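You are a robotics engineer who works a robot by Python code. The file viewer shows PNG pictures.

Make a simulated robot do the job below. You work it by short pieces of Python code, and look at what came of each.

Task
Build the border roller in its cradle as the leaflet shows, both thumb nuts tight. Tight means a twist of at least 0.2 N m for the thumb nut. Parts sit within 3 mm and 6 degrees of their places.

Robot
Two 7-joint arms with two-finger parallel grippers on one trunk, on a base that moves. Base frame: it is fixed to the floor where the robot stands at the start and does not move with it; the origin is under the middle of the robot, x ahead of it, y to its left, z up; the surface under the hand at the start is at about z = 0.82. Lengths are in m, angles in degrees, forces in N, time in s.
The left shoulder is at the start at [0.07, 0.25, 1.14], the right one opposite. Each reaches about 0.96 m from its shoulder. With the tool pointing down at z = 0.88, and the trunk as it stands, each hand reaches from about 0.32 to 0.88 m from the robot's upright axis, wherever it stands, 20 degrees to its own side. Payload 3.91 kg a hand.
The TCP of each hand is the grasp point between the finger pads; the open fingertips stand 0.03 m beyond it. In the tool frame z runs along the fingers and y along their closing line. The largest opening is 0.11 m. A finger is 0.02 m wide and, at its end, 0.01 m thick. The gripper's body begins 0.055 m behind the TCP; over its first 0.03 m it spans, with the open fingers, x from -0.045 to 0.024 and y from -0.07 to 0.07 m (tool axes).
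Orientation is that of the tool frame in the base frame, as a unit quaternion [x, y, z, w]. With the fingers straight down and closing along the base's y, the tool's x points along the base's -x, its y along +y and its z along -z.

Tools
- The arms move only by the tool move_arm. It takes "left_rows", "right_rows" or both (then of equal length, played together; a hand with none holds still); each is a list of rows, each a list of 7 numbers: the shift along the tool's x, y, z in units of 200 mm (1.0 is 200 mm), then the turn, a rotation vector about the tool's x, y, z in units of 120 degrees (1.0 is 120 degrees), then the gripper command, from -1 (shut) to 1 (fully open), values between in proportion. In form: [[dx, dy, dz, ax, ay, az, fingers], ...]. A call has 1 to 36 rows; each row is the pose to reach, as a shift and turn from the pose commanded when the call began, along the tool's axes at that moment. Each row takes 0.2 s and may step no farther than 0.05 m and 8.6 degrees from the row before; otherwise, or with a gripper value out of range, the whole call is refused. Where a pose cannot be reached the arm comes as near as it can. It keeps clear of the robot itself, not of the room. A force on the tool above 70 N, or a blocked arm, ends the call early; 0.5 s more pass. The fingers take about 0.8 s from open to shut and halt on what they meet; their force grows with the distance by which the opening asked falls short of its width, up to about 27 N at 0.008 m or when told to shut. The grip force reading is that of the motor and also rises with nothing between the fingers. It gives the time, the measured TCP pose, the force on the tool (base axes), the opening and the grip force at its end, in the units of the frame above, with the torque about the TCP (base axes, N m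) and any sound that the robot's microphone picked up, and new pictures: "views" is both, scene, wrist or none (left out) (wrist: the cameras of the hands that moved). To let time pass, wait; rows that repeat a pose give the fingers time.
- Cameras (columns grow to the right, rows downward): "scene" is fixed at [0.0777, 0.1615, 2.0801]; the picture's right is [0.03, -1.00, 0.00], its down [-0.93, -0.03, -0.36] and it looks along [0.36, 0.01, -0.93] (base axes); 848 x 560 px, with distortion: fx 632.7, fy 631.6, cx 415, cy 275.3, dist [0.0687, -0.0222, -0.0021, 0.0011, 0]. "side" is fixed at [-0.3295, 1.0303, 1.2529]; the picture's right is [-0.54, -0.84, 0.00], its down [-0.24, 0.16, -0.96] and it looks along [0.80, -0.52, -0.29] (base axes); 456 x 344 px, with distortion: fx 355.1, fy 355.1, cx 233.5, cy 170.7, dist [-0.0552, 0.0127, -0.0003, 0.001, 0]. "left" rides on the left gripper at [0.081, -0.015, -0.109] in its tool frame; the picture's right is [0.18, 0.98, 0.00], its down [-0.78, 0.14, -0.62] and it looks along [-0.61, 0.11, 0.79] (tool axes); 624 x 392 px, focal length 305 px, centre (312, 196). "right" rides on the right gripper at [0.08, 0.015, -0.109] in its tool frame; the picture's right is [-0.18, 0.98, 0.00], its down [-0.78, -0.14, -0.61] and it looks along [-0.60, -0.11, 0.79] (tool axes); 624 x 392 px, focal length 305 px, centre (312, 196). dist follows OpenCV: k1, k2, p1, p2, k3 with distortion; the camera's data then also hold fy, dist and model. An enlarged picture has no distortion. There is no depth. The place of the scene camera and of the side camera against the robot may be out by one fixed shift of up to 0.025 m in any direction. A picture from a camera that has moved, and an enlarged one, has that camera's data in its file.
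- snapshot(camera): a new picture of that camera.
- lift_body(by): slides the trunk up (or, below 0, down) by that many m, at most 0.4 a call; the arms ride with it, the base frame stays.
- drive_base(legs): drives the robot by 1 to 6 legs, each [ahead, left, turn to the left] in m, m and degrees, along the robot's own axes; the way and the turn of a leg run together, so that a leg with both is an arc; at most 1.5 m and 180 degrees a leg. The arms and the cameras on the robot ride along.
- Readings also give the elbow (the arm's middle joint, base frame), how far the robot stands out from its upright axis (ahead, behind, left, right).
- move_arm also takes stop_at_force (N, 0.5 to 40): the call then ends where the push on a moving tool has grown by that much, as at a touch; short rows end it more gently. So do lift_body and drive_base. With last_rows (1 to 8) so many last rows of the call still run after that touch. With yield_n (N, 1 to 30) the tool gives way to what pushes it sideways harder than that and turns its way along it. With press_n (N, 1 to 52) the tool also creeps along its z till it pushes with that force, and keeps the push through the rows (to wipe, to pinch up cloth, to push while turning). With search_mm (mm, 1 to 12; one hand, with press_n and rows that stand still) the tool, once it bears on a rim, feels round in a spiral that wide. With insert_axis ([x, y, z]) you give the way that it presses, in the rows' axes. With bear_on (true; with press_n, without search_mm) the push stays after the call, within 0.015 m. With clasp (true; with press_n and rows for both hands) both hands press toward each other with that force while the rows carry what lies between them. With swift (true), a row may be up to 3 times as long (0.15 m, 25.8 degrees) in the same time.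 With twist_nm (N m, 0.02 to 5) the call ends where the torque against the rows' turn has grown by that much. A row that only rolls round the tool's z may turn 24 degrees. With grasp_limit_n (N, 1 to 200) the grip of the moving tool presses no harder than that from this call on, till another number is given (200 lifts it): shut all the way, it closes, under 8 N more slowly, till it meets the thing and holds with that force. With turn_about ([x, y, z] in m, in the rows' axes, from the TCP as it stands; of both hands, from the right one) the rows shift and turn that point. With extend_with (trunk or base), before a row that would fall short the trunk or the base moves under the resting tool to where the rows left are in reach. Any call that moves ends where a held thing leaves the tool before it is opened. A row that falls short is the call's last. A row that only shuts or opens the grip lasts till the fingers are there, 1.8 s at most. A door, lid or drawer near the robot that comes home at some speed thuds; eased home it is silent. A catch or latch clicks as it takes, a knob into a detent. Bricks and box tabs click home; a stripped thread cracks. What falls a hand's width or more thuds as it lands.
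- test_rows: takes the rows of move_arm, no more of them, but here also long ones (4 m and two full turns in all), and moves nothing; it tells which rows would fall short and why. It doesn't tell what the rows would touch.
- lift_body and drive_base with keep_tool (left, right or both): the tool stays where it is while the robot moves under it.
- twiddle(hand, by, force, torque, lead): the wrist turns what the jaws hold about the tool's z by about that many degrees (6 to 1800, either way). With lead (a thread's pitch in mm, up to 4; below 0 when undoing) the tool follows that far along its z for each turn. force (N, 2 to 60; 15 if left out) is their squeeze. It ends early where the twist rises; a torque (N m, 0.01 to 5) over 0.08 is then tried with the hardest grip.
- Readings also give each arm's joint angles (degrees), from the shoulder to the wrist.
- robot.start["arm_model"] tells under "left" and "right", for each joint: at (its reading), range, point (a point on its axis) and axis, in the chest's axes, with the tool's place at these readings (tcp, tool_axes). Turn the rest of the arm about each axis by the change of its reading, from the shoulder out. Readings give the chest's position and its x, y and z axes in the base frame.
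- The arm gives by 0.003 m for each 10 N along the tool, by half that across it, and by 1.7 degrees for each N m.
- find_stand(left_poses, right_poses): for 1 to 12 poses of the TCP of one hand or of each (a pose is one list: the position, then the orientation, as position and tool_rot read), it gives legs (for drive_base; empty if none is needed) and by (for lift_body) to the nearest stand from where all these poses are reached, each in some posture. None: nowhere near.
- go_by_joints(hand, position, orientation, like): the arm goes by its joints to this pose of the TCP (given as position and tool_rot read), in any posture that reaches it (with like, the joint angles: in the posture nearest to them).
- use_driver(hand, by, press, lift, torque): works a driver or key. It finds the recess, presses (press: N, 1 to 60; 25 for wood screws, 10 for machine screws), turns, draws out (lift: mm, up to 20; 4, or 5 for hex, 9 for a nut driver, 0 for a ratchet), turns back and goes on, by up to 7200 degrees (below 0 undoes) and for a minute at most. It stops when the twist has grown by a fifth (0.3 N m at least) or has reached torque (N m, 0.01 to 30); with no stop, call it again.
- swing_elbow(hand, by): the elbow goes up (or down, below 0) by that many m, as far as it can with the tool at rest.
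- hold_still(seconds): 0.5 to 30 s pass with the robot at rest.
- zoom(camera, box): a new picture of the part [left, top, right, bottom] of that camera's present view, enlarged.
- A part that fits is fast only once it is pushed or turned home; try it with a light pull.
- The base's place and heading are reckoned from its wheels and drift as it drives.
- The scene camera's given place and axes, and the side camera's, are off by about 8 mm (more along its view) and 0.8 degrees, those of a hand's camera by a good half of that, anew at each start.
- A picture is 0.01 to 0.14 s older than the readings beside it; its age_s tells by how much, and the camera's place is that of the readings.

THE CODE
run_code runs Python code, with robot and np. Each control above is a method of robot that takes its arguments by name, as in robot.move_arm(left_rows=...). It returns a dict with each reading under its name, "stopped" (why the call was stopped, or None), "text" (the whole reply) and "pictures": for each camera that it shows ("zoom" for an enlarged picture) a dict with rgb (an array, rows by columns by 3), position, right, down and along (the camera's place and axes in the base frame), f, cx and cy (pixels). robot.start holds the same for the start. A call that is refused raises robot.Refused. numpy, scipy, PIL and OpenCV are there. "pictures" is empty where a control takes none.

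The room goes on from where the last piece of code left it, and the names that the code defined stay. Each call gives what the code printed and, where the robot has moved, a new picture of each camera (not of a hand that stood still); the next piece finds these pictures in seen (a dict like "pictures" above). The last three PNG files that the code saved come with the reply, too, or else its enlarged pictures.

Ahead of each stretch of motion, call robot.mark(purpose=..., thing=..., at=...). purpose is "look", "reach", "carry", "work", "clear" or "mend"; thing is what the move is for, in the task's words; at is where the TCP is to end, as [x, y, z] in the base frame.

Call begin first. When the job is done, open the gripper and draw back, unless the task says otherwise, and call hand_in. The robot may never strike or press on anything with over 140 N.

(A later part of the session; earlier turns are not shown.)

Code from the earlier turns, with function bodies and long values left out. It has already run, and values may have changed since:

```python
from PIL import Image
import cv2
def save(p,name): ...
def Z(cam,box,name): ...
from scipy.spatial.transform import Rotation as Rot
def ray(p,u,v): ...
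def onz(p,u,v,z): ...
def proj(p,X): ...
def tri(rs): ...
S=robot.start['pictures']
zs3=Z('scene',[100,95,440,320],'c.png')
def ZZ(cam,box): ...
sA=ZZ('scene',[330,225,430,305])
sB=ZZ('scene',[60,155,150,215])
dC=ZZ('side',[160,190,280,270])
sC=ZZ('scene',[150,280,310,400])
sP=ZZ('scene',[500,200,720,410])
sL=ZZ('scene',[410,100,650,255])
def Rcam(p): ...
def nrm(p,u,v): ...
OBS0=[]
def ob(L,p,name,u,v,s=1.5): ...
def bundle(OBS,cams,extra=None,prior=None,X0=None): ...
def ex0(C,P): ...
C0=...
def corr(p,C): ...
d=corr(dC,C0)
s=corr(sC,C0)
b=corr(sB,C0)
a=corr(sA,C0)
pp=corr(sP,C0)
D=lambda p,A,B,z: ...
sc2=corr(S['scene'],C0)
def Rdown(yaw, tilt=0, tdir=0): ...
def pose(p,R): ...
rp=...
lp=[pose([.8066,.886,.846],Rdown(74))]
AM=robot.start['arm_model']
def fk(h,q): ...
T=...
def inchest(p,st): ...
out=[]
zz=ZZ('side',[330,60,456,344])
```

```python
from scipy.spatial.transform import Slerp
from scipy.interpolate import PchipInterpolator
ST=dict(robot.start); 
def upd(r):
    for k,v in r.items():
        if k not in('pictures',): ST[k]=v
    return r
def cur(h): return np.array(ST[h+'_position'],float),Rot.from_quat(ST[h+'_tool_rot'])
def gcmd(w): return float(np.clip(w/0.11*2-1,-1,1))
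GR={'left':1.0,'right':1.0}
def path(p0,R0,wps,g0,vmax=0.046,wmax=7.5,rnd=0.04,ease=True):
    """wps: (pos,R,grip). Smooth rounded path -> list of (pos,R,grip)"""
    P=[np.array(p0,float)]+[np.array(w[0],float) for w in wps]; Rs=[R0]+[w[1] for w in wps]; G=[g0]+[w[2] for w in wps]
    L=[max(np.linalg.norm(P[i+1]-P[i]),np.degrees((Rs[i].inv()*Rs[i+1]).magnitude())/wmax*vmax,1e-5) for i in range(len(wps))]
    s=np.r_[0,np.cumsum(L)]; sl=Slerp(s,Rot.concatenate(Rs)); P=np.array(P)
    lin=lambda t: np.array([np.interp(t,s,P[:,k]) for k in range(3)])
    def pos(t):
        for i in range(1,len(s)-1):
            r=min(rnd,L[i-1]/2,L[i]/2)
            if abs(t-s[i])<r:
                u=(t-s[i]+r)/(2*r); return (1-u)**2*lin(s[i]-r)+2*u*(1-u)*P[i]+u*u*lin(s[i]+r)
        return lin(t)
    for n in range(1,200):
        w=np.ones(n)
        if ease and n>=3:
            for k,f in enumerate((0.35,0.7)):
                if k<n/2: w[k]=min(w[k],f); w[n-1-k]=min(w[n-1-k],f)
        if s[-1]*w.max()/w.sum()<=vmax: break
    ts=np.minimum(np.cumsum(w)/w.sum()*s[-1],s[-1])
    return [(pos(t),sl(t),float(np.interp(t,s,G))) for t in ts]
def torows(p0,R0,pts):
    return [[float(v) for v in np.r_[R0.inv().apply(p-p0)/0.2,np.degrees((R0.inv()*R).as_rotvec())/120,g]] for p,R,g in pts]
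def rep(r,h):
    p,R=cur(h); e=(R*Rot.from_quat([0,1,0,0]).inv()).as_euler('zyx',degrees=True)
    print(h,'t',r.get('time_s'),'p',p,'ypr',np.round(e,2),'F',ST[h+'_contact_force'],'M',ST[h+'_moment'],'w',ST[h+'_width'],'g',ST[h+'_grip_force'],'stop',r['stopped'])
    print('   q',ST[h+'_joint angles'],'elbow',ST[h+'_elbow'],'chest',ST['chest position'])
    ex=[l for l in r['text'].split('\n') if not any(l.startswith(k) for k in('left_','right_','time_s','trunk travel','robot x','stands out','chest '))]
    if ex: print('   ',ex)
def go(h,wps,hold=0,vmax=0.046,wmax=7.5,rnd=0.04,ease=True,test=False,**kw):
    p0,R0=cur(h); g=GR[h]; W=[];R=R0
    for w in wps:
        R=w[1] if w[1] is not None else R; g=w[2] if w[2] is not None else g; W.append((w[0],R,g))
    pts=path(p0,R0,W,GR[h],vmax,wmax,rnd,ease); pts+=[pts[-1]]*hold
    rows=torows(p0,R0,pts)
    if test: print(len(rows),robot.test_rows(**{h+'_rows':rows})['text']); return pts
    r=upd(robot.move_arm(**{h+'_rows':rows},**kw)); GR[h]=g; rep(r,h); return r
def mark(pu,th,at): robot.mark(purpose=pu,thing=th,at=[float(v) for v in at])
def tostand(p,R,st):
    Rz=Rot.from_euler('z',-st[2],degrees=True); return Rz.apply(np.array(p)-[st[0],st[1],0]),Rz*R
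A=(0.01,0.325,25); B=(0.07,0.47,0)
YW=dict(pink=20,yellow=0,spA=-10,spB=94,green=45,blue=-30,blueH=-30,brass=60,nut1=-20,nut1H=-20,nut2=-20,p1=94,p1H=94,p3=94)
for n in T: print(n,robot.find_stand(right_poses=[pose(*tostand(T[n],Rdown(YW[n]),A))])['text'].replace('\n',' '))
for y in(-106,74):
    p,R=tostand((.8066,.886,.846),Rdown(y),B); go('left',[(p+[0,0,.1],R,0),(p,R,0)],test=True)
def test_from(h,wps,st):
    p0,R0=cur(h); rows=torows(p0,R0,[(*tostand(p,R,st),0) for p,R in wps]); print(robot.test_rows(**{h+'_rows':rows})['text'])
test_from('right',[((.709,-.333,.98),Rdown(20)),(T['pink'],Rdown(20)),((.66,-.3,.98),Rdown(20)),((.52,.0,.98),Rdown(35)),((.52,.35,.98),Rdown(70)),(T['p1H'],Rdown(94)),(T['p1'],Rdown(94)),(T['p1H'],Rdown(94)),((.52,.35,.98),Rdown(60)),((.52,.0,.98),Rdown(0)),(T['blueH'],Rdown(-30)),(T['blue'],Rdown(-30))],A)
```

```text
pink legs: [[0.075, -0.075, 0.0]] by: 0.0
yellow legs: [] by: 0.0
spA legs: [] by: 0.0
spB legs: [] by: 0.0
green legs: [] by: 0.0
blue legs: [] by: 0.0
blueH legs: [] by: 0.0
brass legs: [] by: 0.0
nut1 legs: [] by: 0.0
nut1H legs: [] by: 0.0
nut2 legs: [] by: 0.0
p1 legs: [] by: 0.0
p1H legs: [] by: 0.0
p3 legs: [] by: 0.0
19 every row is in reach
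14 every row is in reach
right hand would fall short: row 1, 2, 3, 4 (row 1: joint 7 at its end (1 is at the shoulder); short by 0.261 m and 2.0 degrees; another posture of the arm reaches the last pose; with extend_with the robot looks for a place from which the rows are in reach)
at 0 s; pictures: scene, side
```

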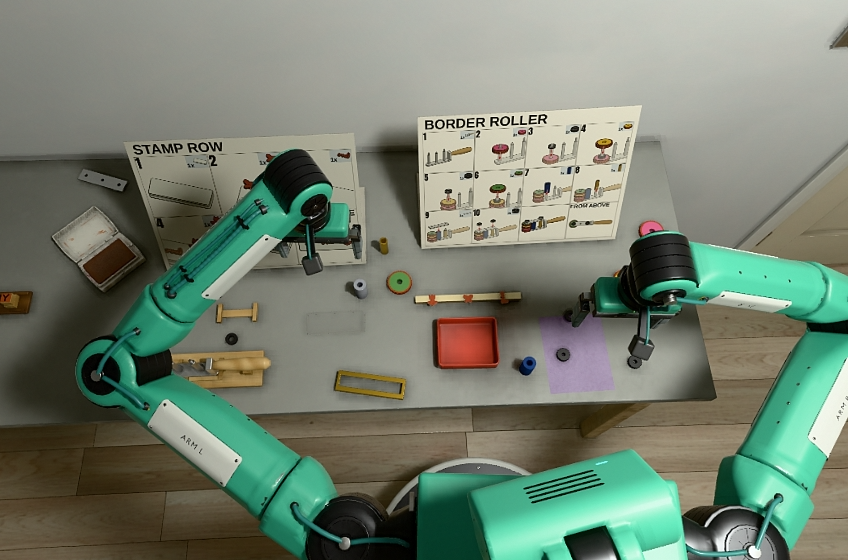

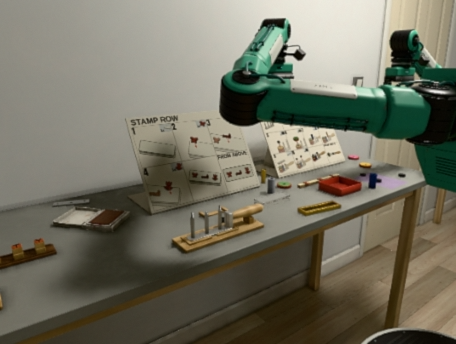

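```python
Y=-86
test_from('right',[((.52,.0,1.05),Rdown(-40)),((.709,-.333,.98),Rdown(-70)),(T['pink'],Rdown(-70)),((.66,-.3,.98),Rdown(-70)),((.52,.0,.98),Rdown(Y)),((.52,.35,.98),Rdown(Y)),(T['p1H'],Rdown(Y)),(T['p1'],Rdown(Y)),(T['p1H'],Rdown(Y)),((.52,.35,.98),Rdown(Y)),((.52,.0,.98),Rdown(Y)),(T['blueH'],Rdown(Y)),(T['blue'],Rdown(Y))],A)
def boxpts(lo,hi): return np.array([[x,y,z] for x in(lo[0],hi[0]) for y in(lo[1],hi[1]) for z in(lo[2],hi[2])])
EDG=[(i,j) for i in range(8) for j in range(i+1,8) if bin(i^j).count('1')==1]
def drawbox(img,p,pos,R,lo,hi,col):
    Q=[proj(p,pos+R.apply(v)) for v in boxpts(lo,hi)]
    for i,j in EDG: cv2.line(img,tuple(np.int32(Q[i])),tuple(np.int32(Q[j])),col,1,cv2.LINE_AA)
BOX=[((-.045,-.07,-.085),(.024,.07,-.055)),((-.045,-.06,-.125),(.024,.06,-.085)),((.062,-.003,-.135),(.105,.033,-.095)),((-.01,.055,-.055),(.01,.065,.03)),((-.01,-.065,-.055),(.01,-.055,.03))]
z=corr(ZZ('scene',[555,225,715,375]),C0); img=z['rgb'].copy()
for lo,hi in BOX: drawbox(img,z,*cur('right'),lo,hi,(255,0,0))
Image.fromarray(img).save('a.png')
z=corr(ZZ('scene',[250,150,390,290]),C0); img=z['rgb'].copy()
for lo,hi in BOX: drawbox(img,z,*cur('left'),(lo[0],-hi[1],lo[2]),(hi[0],-lo[1],hi[2]),(255,0,0))
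Image.fromarray(img).save('b.png')
```

```text
every row is in reach
at 0 s; pictures: scene, side, a.png, b.png
```

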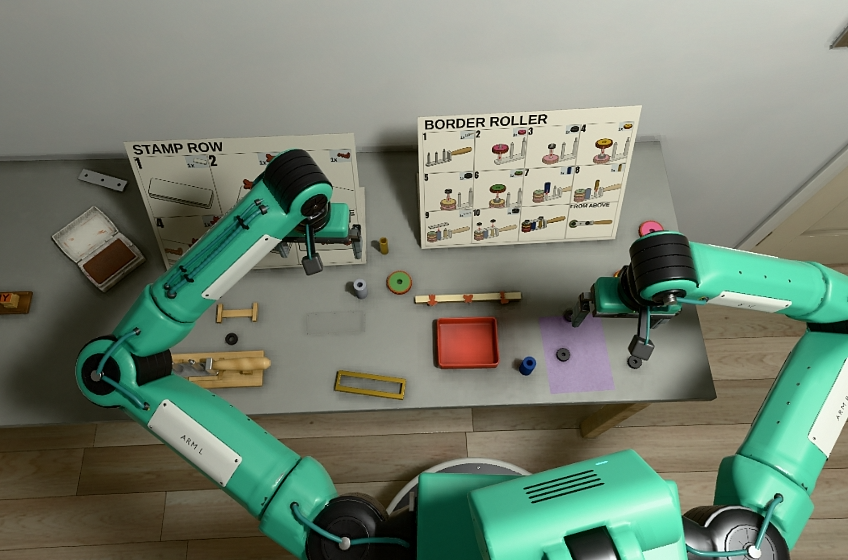

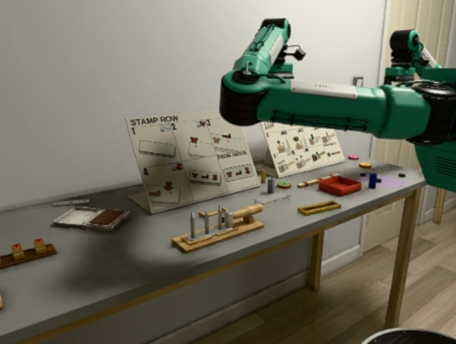

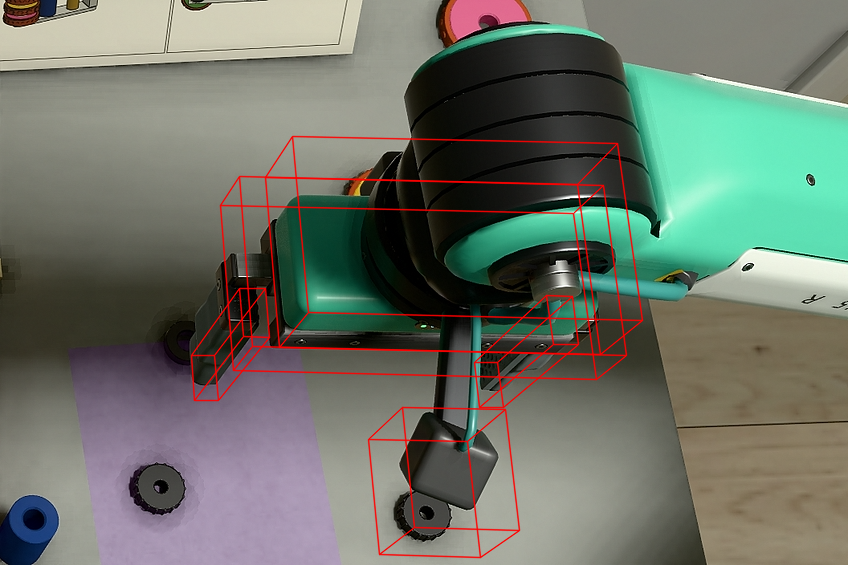

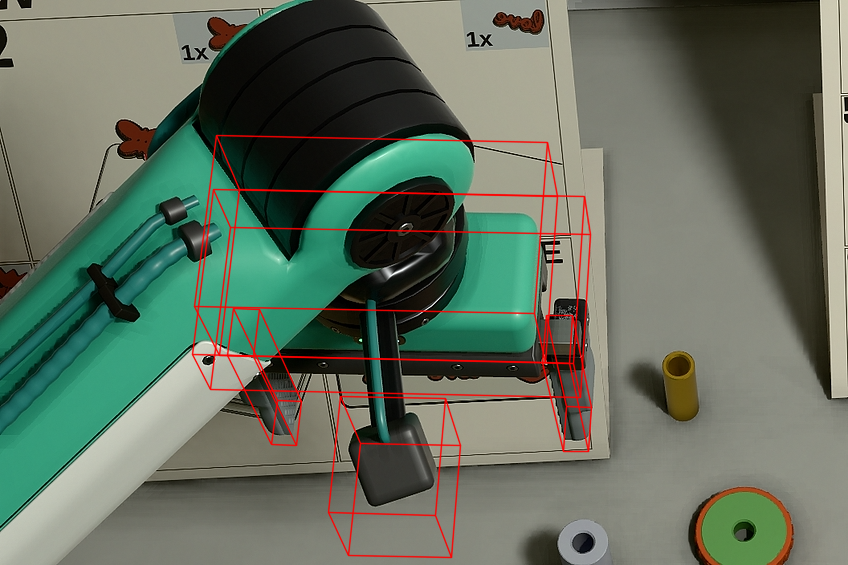

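```python
mark('reach','top plate of the border roller',(.8066,.886,.846))
r=upd(robot.drive_base(legs=[[0.067,0.47,0]])); print(r['text'])
print({k:v for k,v in r['pictures']['scene'].items() if k!='rgb'})
```

```text
time_s: 3.2
left_position: [0.5716, 0.7968, 1.1438]
left_tool_rot: [0.0, 1.0, -0.001, -0.001]
left_contact_force: [-1.0, 0.4, 0.6]
left_moment: [0.0, 0.0, 0.01]
left_width: 0.11
left_grip_force: 0.1
left_joint angles: [96.9, 59.1, -67.6, 108.9, 103.5, -115.2, 53.5]
left_elbow: [0.3546, 1.052, 1.1759]
right_position: [0.4639, 0.3252, 1.1347]
right_tool_rot: [0.0, 1.0, -0.001, 0.0]
right_contact_force: [0.5, 0.1, 0.5]
right_moment: [0.03, -0.03, 0.01]
right_width: 0.1101
right_grip_force: 0.0
right_joint angles: [92.1, 36.9, -58.4, 125.5, -68.1, 115.1, -86.0]
right_elbow: [0.461, -0.005, 1.1648]
trunk travel left (down, up): [-0.575, 0.365]
robot x, y, heading: [0.0636, 0.4655, 0.1]
stands out: [0.563, 0.29, 0.666, 0.558]
chest position: [0.0698, 0.4705, 1.1397]
chest axes: [[1.0, -0.0005, -0.0036], [0.0005, 1.0, -0.0012], [0.0036, 0.0012, 1.0]]
{'position': array([0.0778, 0.1615, 2.0801]), 'right': array([ 0.0281, -0.9996,  0.    ]), 'down': array([-0.9308, -0.0261, -0.3645]), 'along': array([ 0.3644,  0.0102, -0.9312]), 'f': 632.7, 'cx': 415.0, 'cy': 275.3, 'fy': 631.6, 'dist': array([ 0.0687, -0.0222, -0.0021,  0.0011,  0.    ]), 'model': 'radial', 'age_s': 0.037}
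at 3 s; pictures: scene, right, left, side
```

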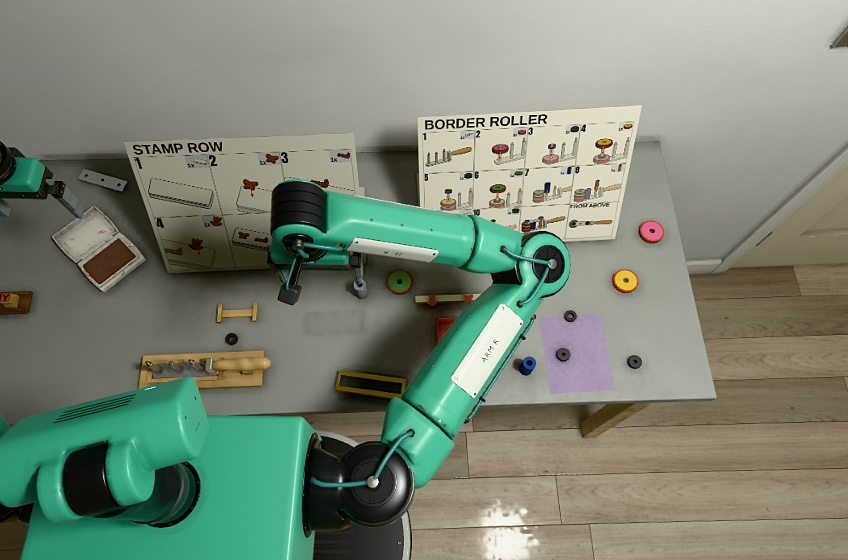

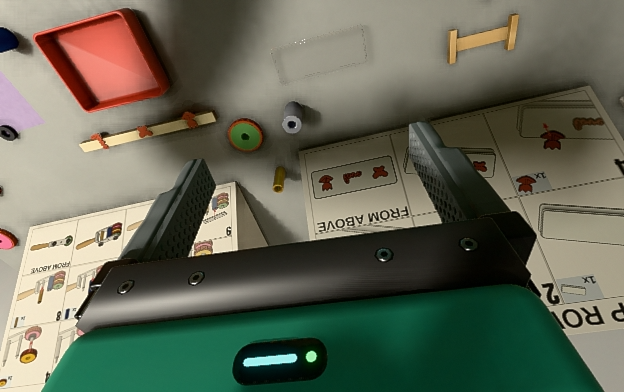

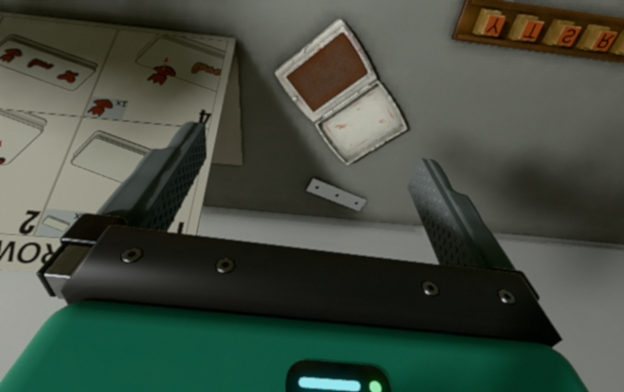

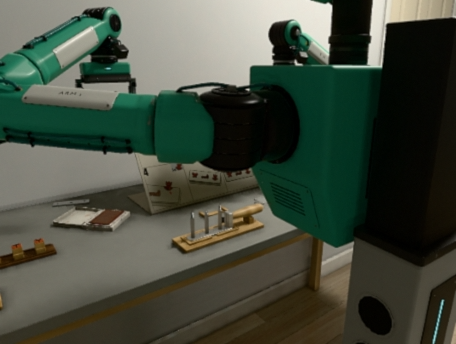

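```python
sC2=ZZ('scene',[132,325,274,420]); save(sC2,'a.png')
lS=ZZ('left',[285,160,389,225]); save(lS,'b.png')
sP2=ZZ('scene',[500,205,700,390]); save(sP2,'c.png')
rD=ZZ('right',[215,95,335,205]); rE=ZZ('right',[430,0,540,70]); lI=ZZ('left',[200,0,430,180])
```

```text
at 3 s; pictures: a.png, b.png, c.png
```

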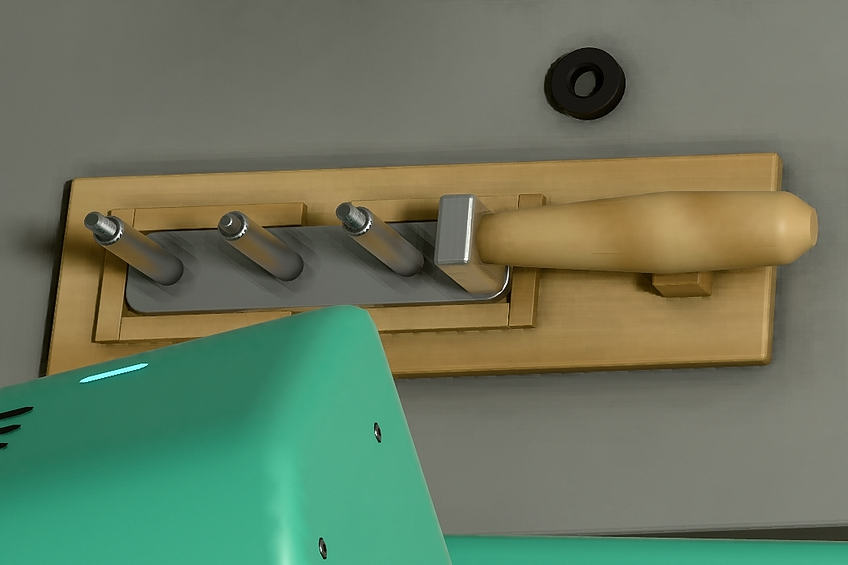

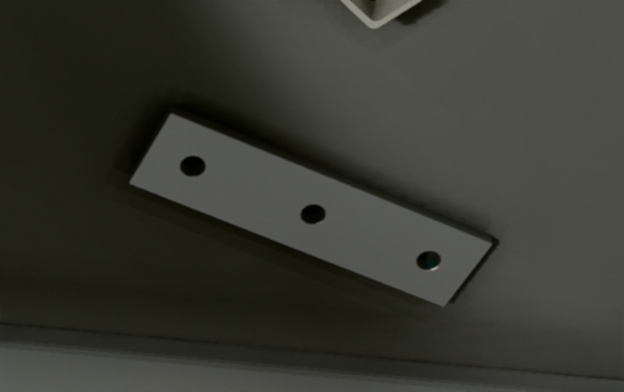

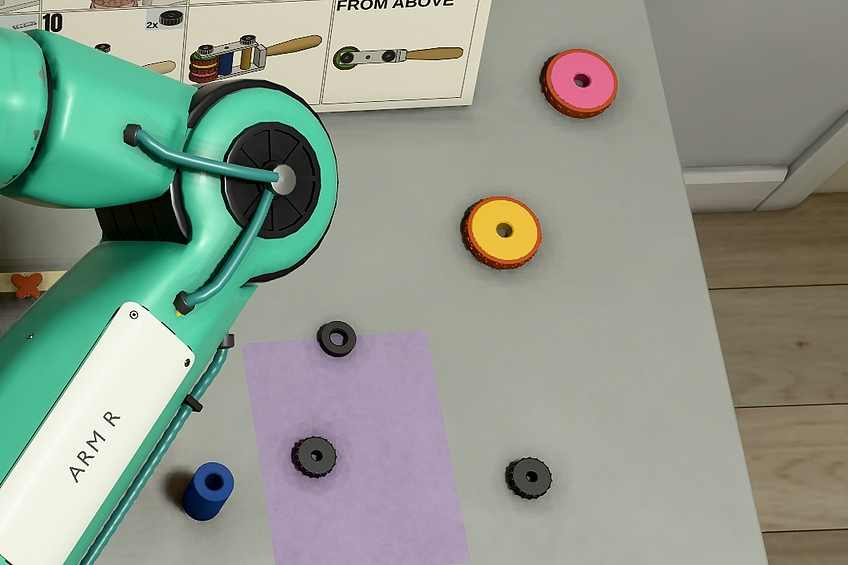

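```python
OBS1=list(OBS0)
for a in [(sB,'h1',251,194),(sB,'h2',399,236),(sB,'h3',548,279),(lS,'h3',193,166),(lS,'h2',313,214),(lS,'h1',429,261),
 (sC2,'post1',93,220),(dC,'post1',122,108),(sC2,'post2',226,220),(dC,'post2',177,103),(sC2,'post3',345,211),(sP2,'pink',582,80),(sP2,'yellow',505,230),(sP2,'spA',338,337),(sP2,'nut2',531,476)]: ob(OBS1,*a,s=2.0)
def ex1(C,P): return ex0(C,P)+[(P['h1'][2]-P['h2'][2])/.0003,(P['h3'][2]-P['h2'][2])/.0003,(P['h2'][2]-P['stBR'][2]-.001)/.002,(P['post1'][2]-P['post3'][2])/.0003]
C1,P1,r=bundle(OBS1,['scene','side','left','right'],ex1,dict(scene=(0.015,0.6),side=(0.015,0.6),left=(0.003,0.35),right=(0.003,0.35)))
for c in C1: print(c,C1[c][:3],np.degrees(C1[c][3:]))
for n in P1: print(n,P1[n])
print(np.round(r.fun[2*len(OBS0):2*len(OBS1)],1))
dv=P1['h1']-P1['h3']; yawS=np.degrees(np.arctan2(dv[1],dv[0]))-180; print(yawS,np.linalg.norm(dv))
go('left',[(P1['h2']+[0,0,.10],Rdown(yawS),gcmd(.05))],test=True);
```

```text
scene [0.0024 0.0024 0.01  ] [ 1.0028 -0.1189  0.6944]
side [0.0032 0.0117 0.0047] [-0.0509  0.5117 -0.1975]
left [-0.0016  0.0002  0.0043] [ 0.1544 -0.3554  0.4421]
right [ 0.0009  0.     -0.0066] [0.0554 0.3117 0.3479]
bdBL [0.6559 0.1638 0.8215]
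bdBR [ 0.6846 -0.2546  0.8214]
blue [ 0.3934 -0.0491  0.8696]
brass [0.6513 0.2435 0.8688]
green [0.5754 0.2086 0.8285]
grey [0.5516 0.288  0.8694]
h1 [0.8238 0.9195 0.8235]
h2 [0.8125 0.8812 0.8235]
h3 [0.8012 0.843  0.8235]
nut1 [ 0.4237 -0.1248  0.8279]
nut2 [ 0.4111 -0.2643  0.8279]
pink [ 0.702  -0.3328  0.8285]
post1 [0.3765 0.6773 0.8977]
post2 [0.3786 0.6372 0.8915]
post3 [0.3807 0.597  0.8977]
spA [ 0.507  -0.1459  0.825 ]
spB [0.4466 0.5478 0.825 ]
stBL [0.5919 0.7025 0.8216]
stBR [0.6194 0.2815 0.8214]
stTL [0.7424 0.7106 1.0802]
yellow [ 0.5856 -0.2657  0.8285]
[ 0.1 -0.3  0.1 -0.1 -0.  -0.2 -0.  -0.2  0.2 -0.1  0.2 -0.4  0.  -0.   0.   0.1  0.2  0.2 -0.4 -0.2  0.2  0.  -0.2 -0.3 -0.1 -0.1  0.1 -0.1  0.
  0.4]
-106.4413345258758 0.0798440651279991
17 every row is in reach
at 3 s; pictures: scene, side
```

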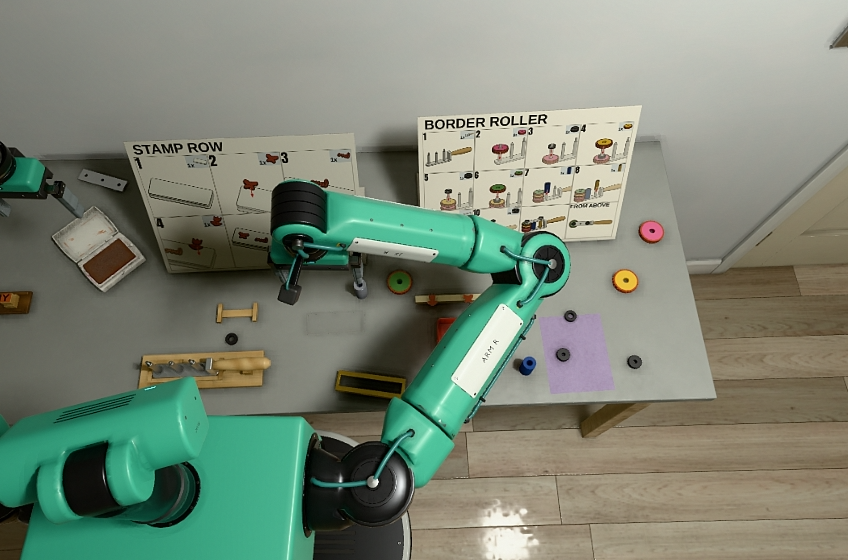

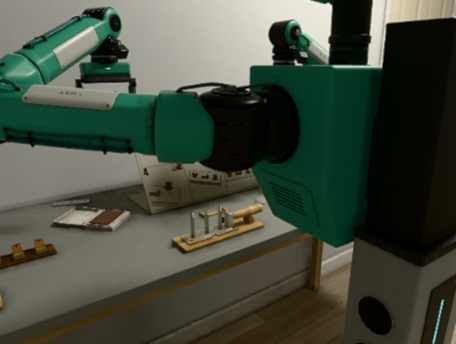

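```python
mark('reach','top plate of the border roller',(.8125,.8812,.85))
tgt=np.array([.8125,.8812,.905])
r=go('left',[((.78,.875,.99),Rdown(-90),gcmd(.06)),(tgt,Rdown(yawS),gcmd(.05))])
lS2=ZZ('left',[222,30,402,200]); save(lS2,'a.png')
```

```text
left t 7.6 p [0.8128 0.8831 0.9064] ypr [-106.26    0.     -0.  ] F [0.4, 0.5, 0.5] M [0.01, -0.03, 0.02] w 0.05 g 0.0 stop None
   q [83.9, 41.3, -84.4, 57.9, 85.2, -88.7, -89.8] elbow [0.4504, 0.967, 1.1075] chest [0.0698, 0.469, 1.1395]
    ["left joints allow a turn about the tool's z of: [80.0, -260.0]"]
at 8 s; pictures: scene, left, side, a.png
```

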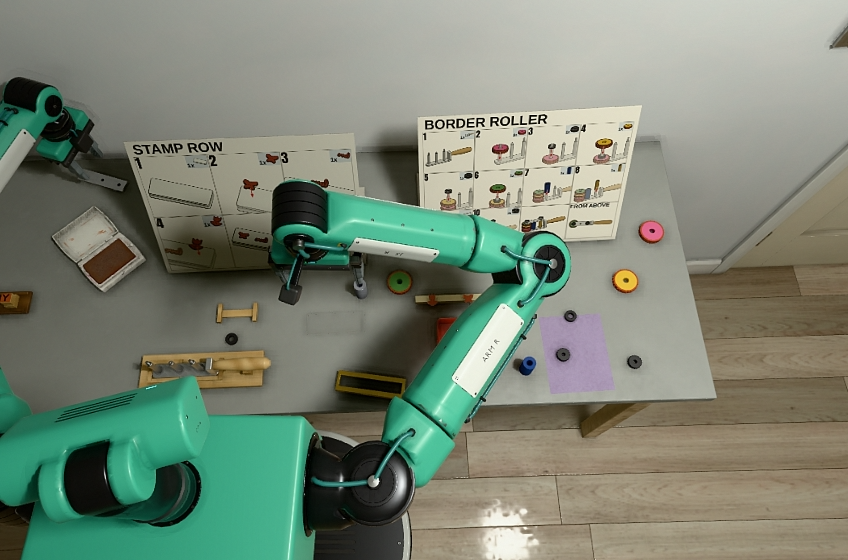

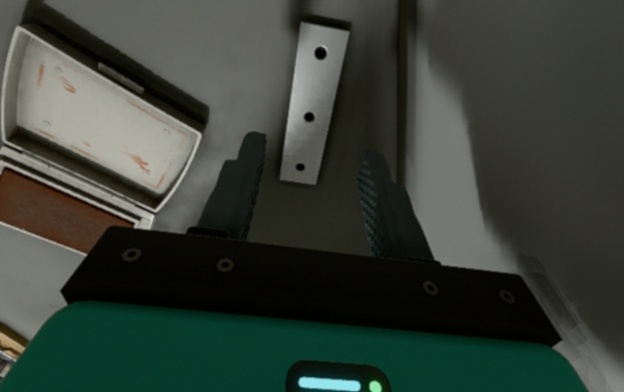

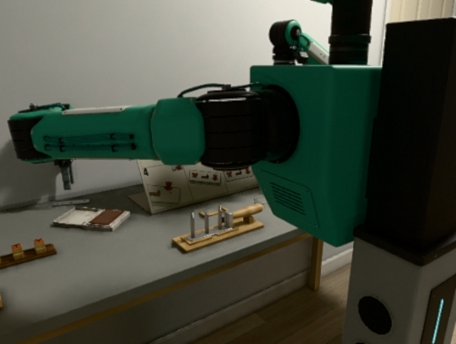

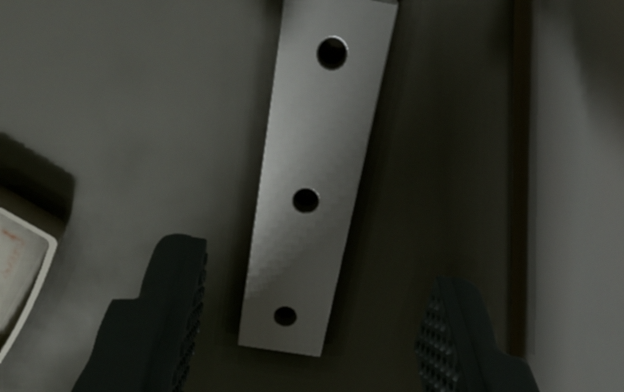

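```python
for a in [(lS2,'h1',332,53),(lS2,'h2',306,200.5),(lS2,'h3',285.5,316)]: ob(OBS1,*a,s=2.0)
def ex2(C,P): return ex1(C,P)+[(np.linalg.norm(P['h1']-P['h3'])-.08)/.0003,(np.linalg.norm(P['post1']-P['post3'])-.08)/.0003]
C1,P1,r=bundle(OBS1,['scene','side','left','right'],ex2,dict(scene=(0.015,0.6),side=(0.015,0.6),left=(0.003,0.35),right=(0.003,0.35)))
for c in C1: print(c,C1[c][:3],np.degrees(C1[c][3:]))
for n in ('h1','h2','h3','stBR','post1'): print(n,P1[n])
print(np.round(r.fun[2*len(OBS0):2*len(OBS1)],1))
dv=P1['h1']-P1['h3']; yawS=np.degrees(np.arctan2(dv[1],dv[0]))-180; print(yawS,np.linalg.norm(dv))
for z in(.82,.823,.826):
    H=[onz(lS2,*uv,z) for uv in((332,53),(306,200.5),(285.5,316))]; print(z,H[1],np.linalg.norm(H[0]-H[1]),np.linalg.norm(H[2]-H[1]))
def gam(p,g=0.55): return (255*(p['rgb']/255.)**g).astype(np.uint8)
f=ZZ('left',[200,110,420,250]); img=gam(f); pos,R=cur('left'); w=ST['left_width']/2
for sg in(1,-1):
    drawbox(img,f,pos,R,(-.01,sg*w,-.02),(.01,sg*(w+.01),.03),(255,0,0))
    drawbox(img,corr(f,C1),pos,R,(-.01,sg*w,-.02),(.01,sg*(w+.01),.03),(0,255,0))
Image.fromarray(img).resize((1248,784),Image.BICUBIC).save('a.png')
print(robot.snapshot(camera='left')['text'])
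```

```text
scene [0.0024 0.0039 0.0094] [ 0.9739 -0.1142  0.6798]
side [0.0047 0.0116 0.0036] [-0.0841  0.5136 -0.2381]
left [-0.0008 -0.0007  0.0027] [ 0.2933 -0.4022  0.4018]
right [ 0.0007 -0.0009 -0.008 ] [0.1465 0.2853 0.3175]
h1 [0.8214 0.9195 0.8229]
h2 [0.8101 0.8811 0.8229]
h3 [0.7989 0.8428 0.8229]
stBR [0.617  0.2813 0.8213]
post1 [0.374  0.6767 0.8979]
[-0.  -0.3  0.1 -0.1  0.1 -0.2 -0.1 -0.3  0.2 -0.2  0.2 -0.4  0.3 -0.   0.1  0.1  0.2  0.2 -0.5 -0.2 -0.   0.  -0.2 -0.3 -0.1 -0.1  0.1 -0.1  0.1
  0.3  0.2 -0.3  0.   0.  -0.1  0.4]
-106.36866870092383 0.07991267298086194
0.82 [0.8116 0.8786 0.82  ] 0.041073179915913076 0.04092951292428399
0.823 [0.8118 0.8799 0.823 ] 0.040447064368414505 0.040305587422389384
0.826 [0.812  0.8811 0.826 ] 0.03982094882091569 0.03968166192049484
taken
at 8 s; pictures: a.png
```

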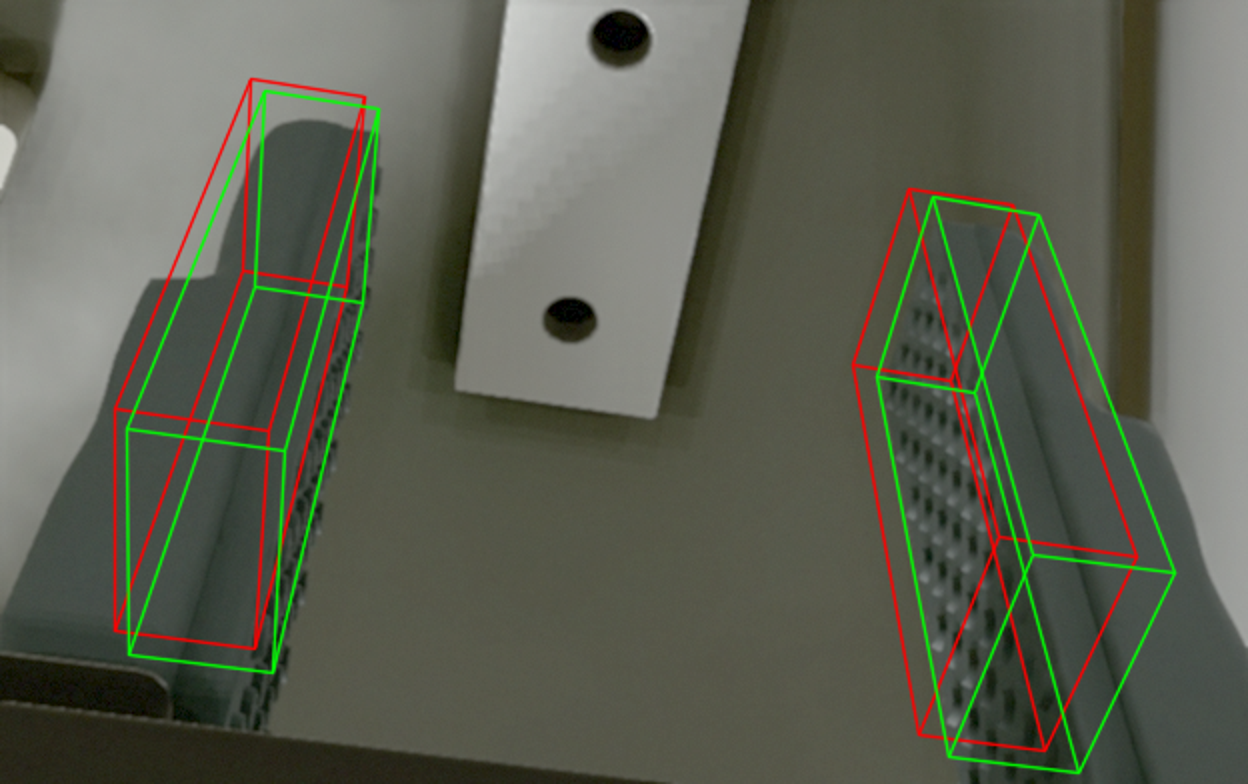

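```python
def touch(h,xy,R,zslow,zend,step=0.001,F=3,g=None,zalign=None,**kw):
    p0,R0=cur(h); g=GR[h] if g is None else g; pts=[]
    n=max(1,int(np.ceil((p0[2]-zslow)/0.009))); sl=Slerp([0,1],Rot.concatenate([R0,R]))
    if p0[2]>zslow+1e-4:
        for i in range(1,n+1):
            z=p0[2]+(zslow-p0[2])*i/n; u=min(1,i/max(1,0.6*n)) if zalign is None else min(1,(p0[2]-z)/max(1e-4,p0[2]-zalign))
            pts.append((np.r_[p0[:2]+(np.array(xy[:2])-p0[:2])*u,z],sl(u),GR[h]+(g-GR[h])*u))
    z0=min(zslow,p0[2]); m=int(np.ceil((z0-zend)/step))
    for i in range(1,m+1): pts.append((np.r_[xy[:2],z0+(zend-z0)*i/m],R,g))
    r=upd(robot.move_arm(**{h+'_rows':torows(p0,R0,pts)},stop_at_force=F,**kw)); GR[h]=g; rep(r,h); return r
r=touch('left',(.8103,.8809),Rdown(-106.37),.854,.841,g=gcmd(.044))
lS3=ZZ('left',[222,50,402,230]); Image.fromarray(gam(lS3)).save('a.png')
```

```text
left t 11.9 p [0.8095 0.8796 0.8497] ypr [-106.67   -0.16   -0.02] F [-0.2, -1.2, 0.0] M [-0.03, 0.01, 0.0] w 0.0438 g 0.1 stop stopped in row 15 (left hand): the force on the tool changed by as much as was asked; the commanded pose now lies on the row's line, as far along as the tool got
   q [79.5, 40.8, -85.4, 57.2, 84.5, -83.4, -90.3] elbow [0.4476, 0.9645, 1.0858] chest [0.0703, 0.4679, 1.1413]
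    ["left joints allow a turn about the tool's z of: [80.0, -260.0]", "stopped in row 15 (left hand): the force on the tool changed by as much as was asked; the commanded pose now lies on the row's line, as far along as the tool got"]
at 12 s; pictures: scene, left, side, a.png
```

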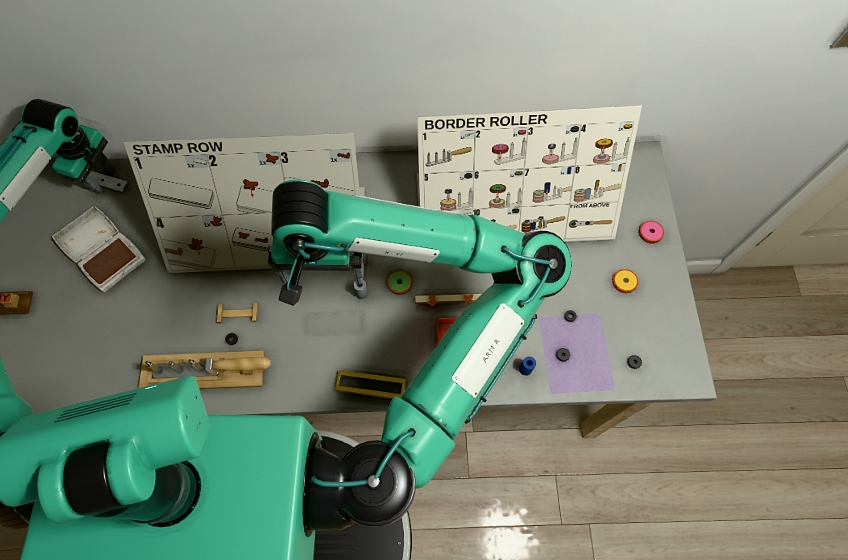

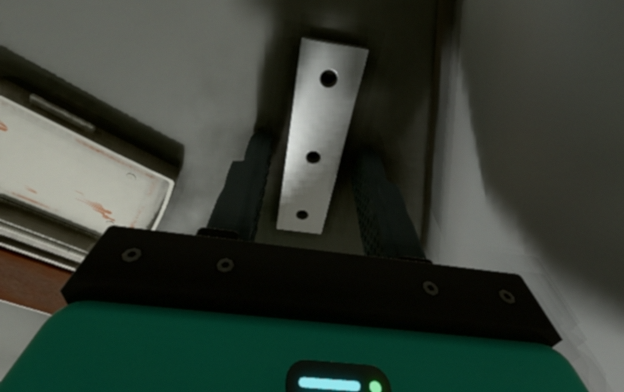

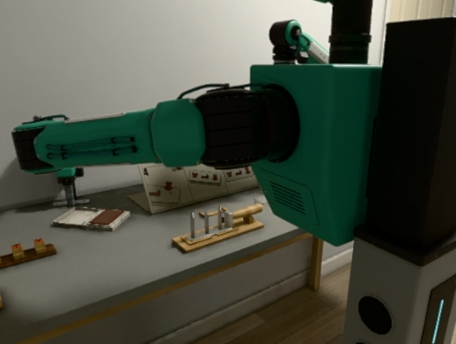

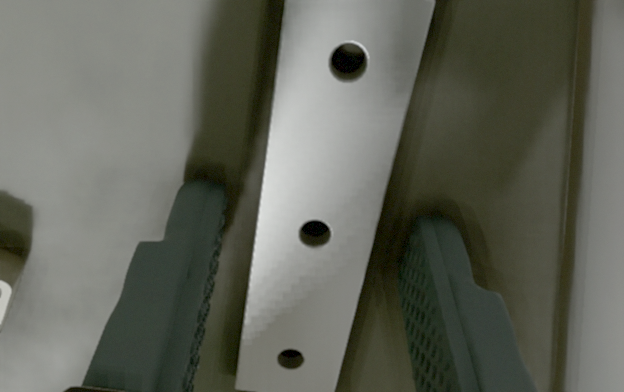

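```python
def intool(h,X): p,R=cur(h); return R.inv().apply(np.array(X)-p)
q=corr(lS3,C1)
H=[onz(q,*uv,.8235) for uv in((349,61),(314.5,234),(291,358))]
for x in H: print(intool('left',x))
def grip(h,w,n=1,**kw):
    g=-1.0 if w is None else gcmd(w)
    r=upd(robot.move_arm(**{h+'_rows':[[0,0,0,0,0,0,g]]*n},**kw)); GR[h]=g; rep(r,h); return r
if abs(intool('left',H[1])[1])<0.003 and abs(intool('left',H[1])[0])<0.004:
    r=grip('left',None)
    lS4=ZZ('left',[222,30,402,240]); Image.fromarray(gam(lS4)).save('a.png')
```

```text
[ 0.0409 -0.0007  0.0262]
[ 0.0012 -0.0008  0.0262]
[-0.0374 -0.0005  0.0262]
left t 12.6 p [0.8085 0.8802 0.8504] ypr [-106.58    0.     -0.  ] F [-0.6, 0.4, 2.0] M [0.11, 0.11, 0.02] w 0.0274 g 26.8 stop None
   q [79.5, 40.7, -85.4, 57.0, 84.5, -83.6, -90.4] elbow [0.4455, 0.9628, 1.0864] chest [0.0702, 0.4681, 1.1414]
    ["left joints allow a turn about the tool's z of: [80.0, -260.0]"]
at 13 s; pictures: scene, left, side, a.png
```

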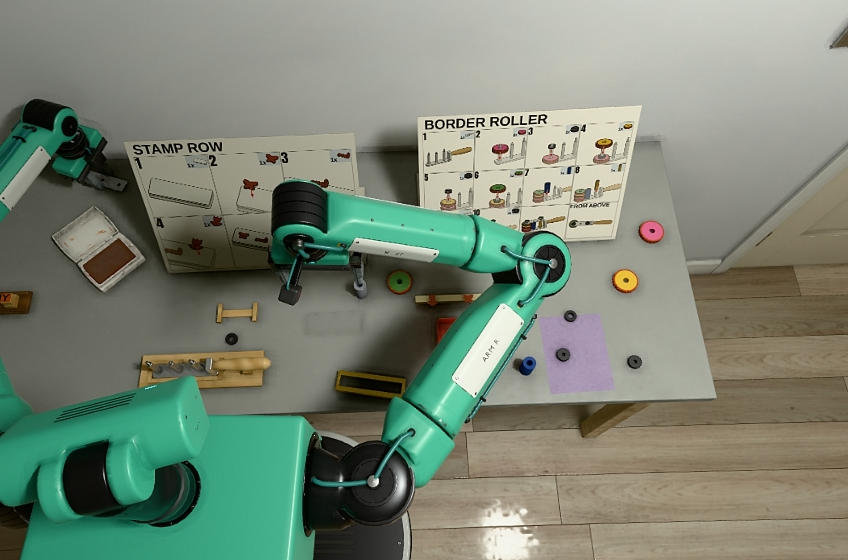

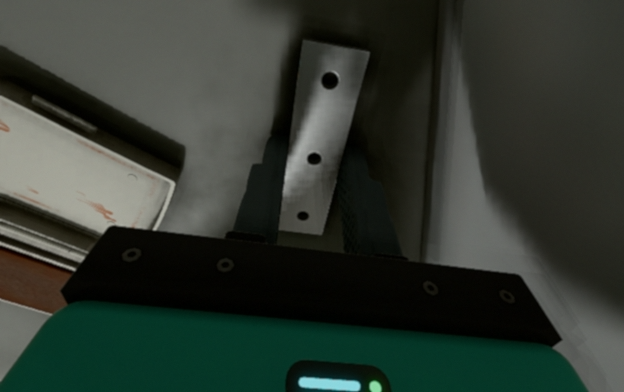

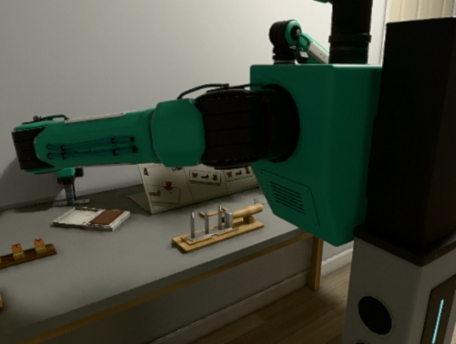

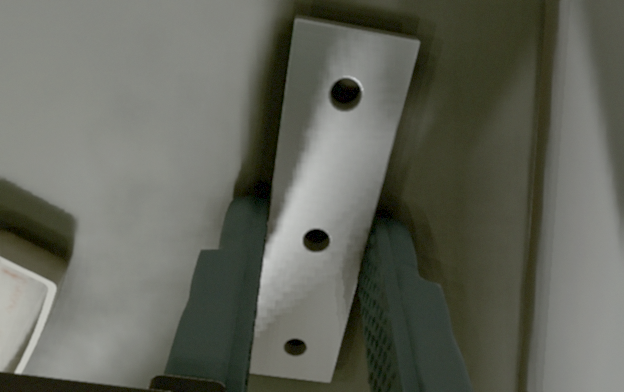

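```python
p,R=cur('left')
mark('carry','top plate of the border roller',(.71,.89,1.0))
r=go('left',[(p+[0,0,.07],None,None),((.71,.89,1.0),Rdown(-108),None)])
lS5=ZZ('left',[222,30,402,240]); Image.fromarray(gam(lS5)).save('a.png')
```

```text
left t 14.1 p [0.7663 0.8824 0.9554] ypr [-107.09   -0.09    0.07] F [-0.8, 0.6, -0.2] M [0.01, 0.01, 0.02] w 0.0 g 20.7 stop stopped in row 6 (left hand): the held thing left the tool; the commanded pose is now the measured one
   q [86.4, 49.1, -82.7, 72.3, 86.1, -93.4, -84.1] elbow [0.4109, 1.0106, 1.1273] chest [0.0711, 0.47, 1.1419]
    ["left joints allow a turn about the tool's z of: [80.0, -250.0]", 'stopped in row 6 (left hand): the held thing left the tool; the commanded pose is now the measured one']
at 14 s; pictures: scene, left, side, a.png
```

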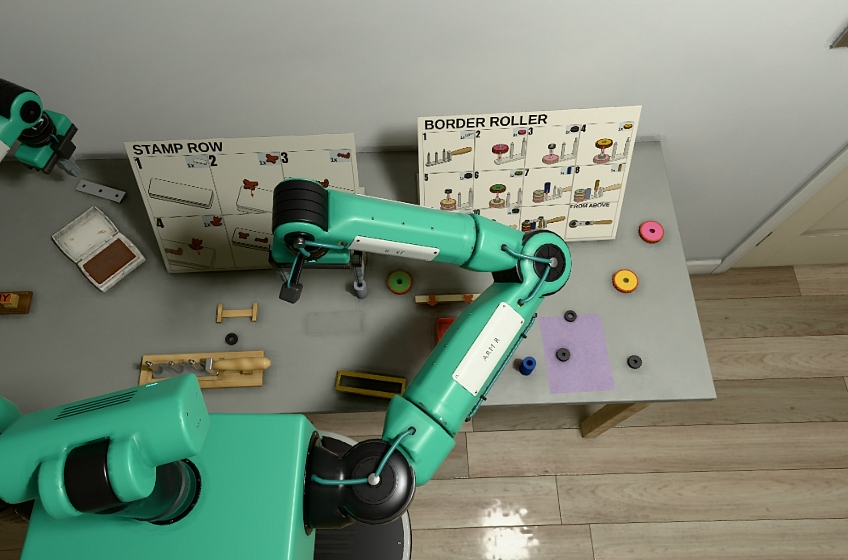

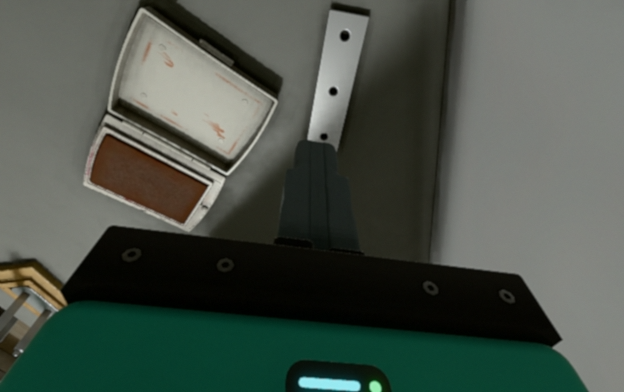

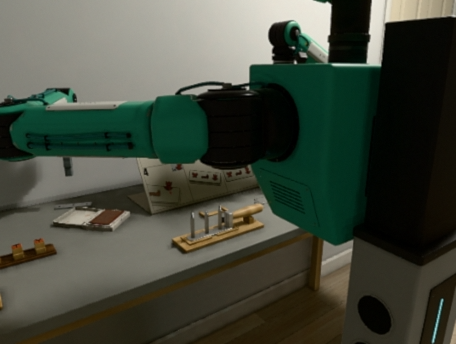

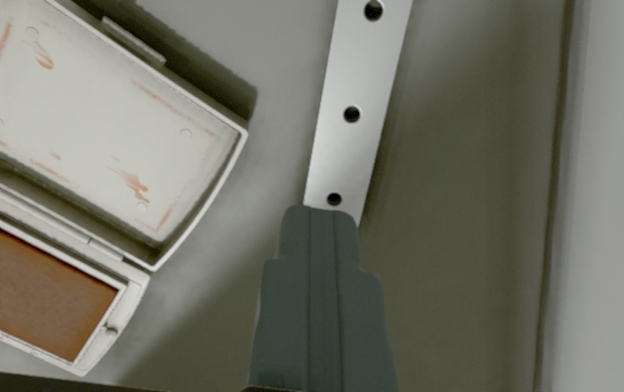

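```python
lF0=ZZ('left',[265,115,369,180]); Image.fromarray(gam(lF0,.45)).resize((1248,784),Image.BICUBIC).save('a.png')
def crop(p,box,sc,g=0.5,name='b.png'):
    im=Image.fromarray(gam(p,g)).crop(box); im.resize((int(im.width*sc),int(im.height*sc)),Image.BICUBIC).save(name)
crop(lS4,(200,160,460,330),4,name='b.png')
crop(lS3,(150,150,490,330),3.5,name='c.png')
```

```text
at 14 s; pictures: a.png, b.png, c.png
```

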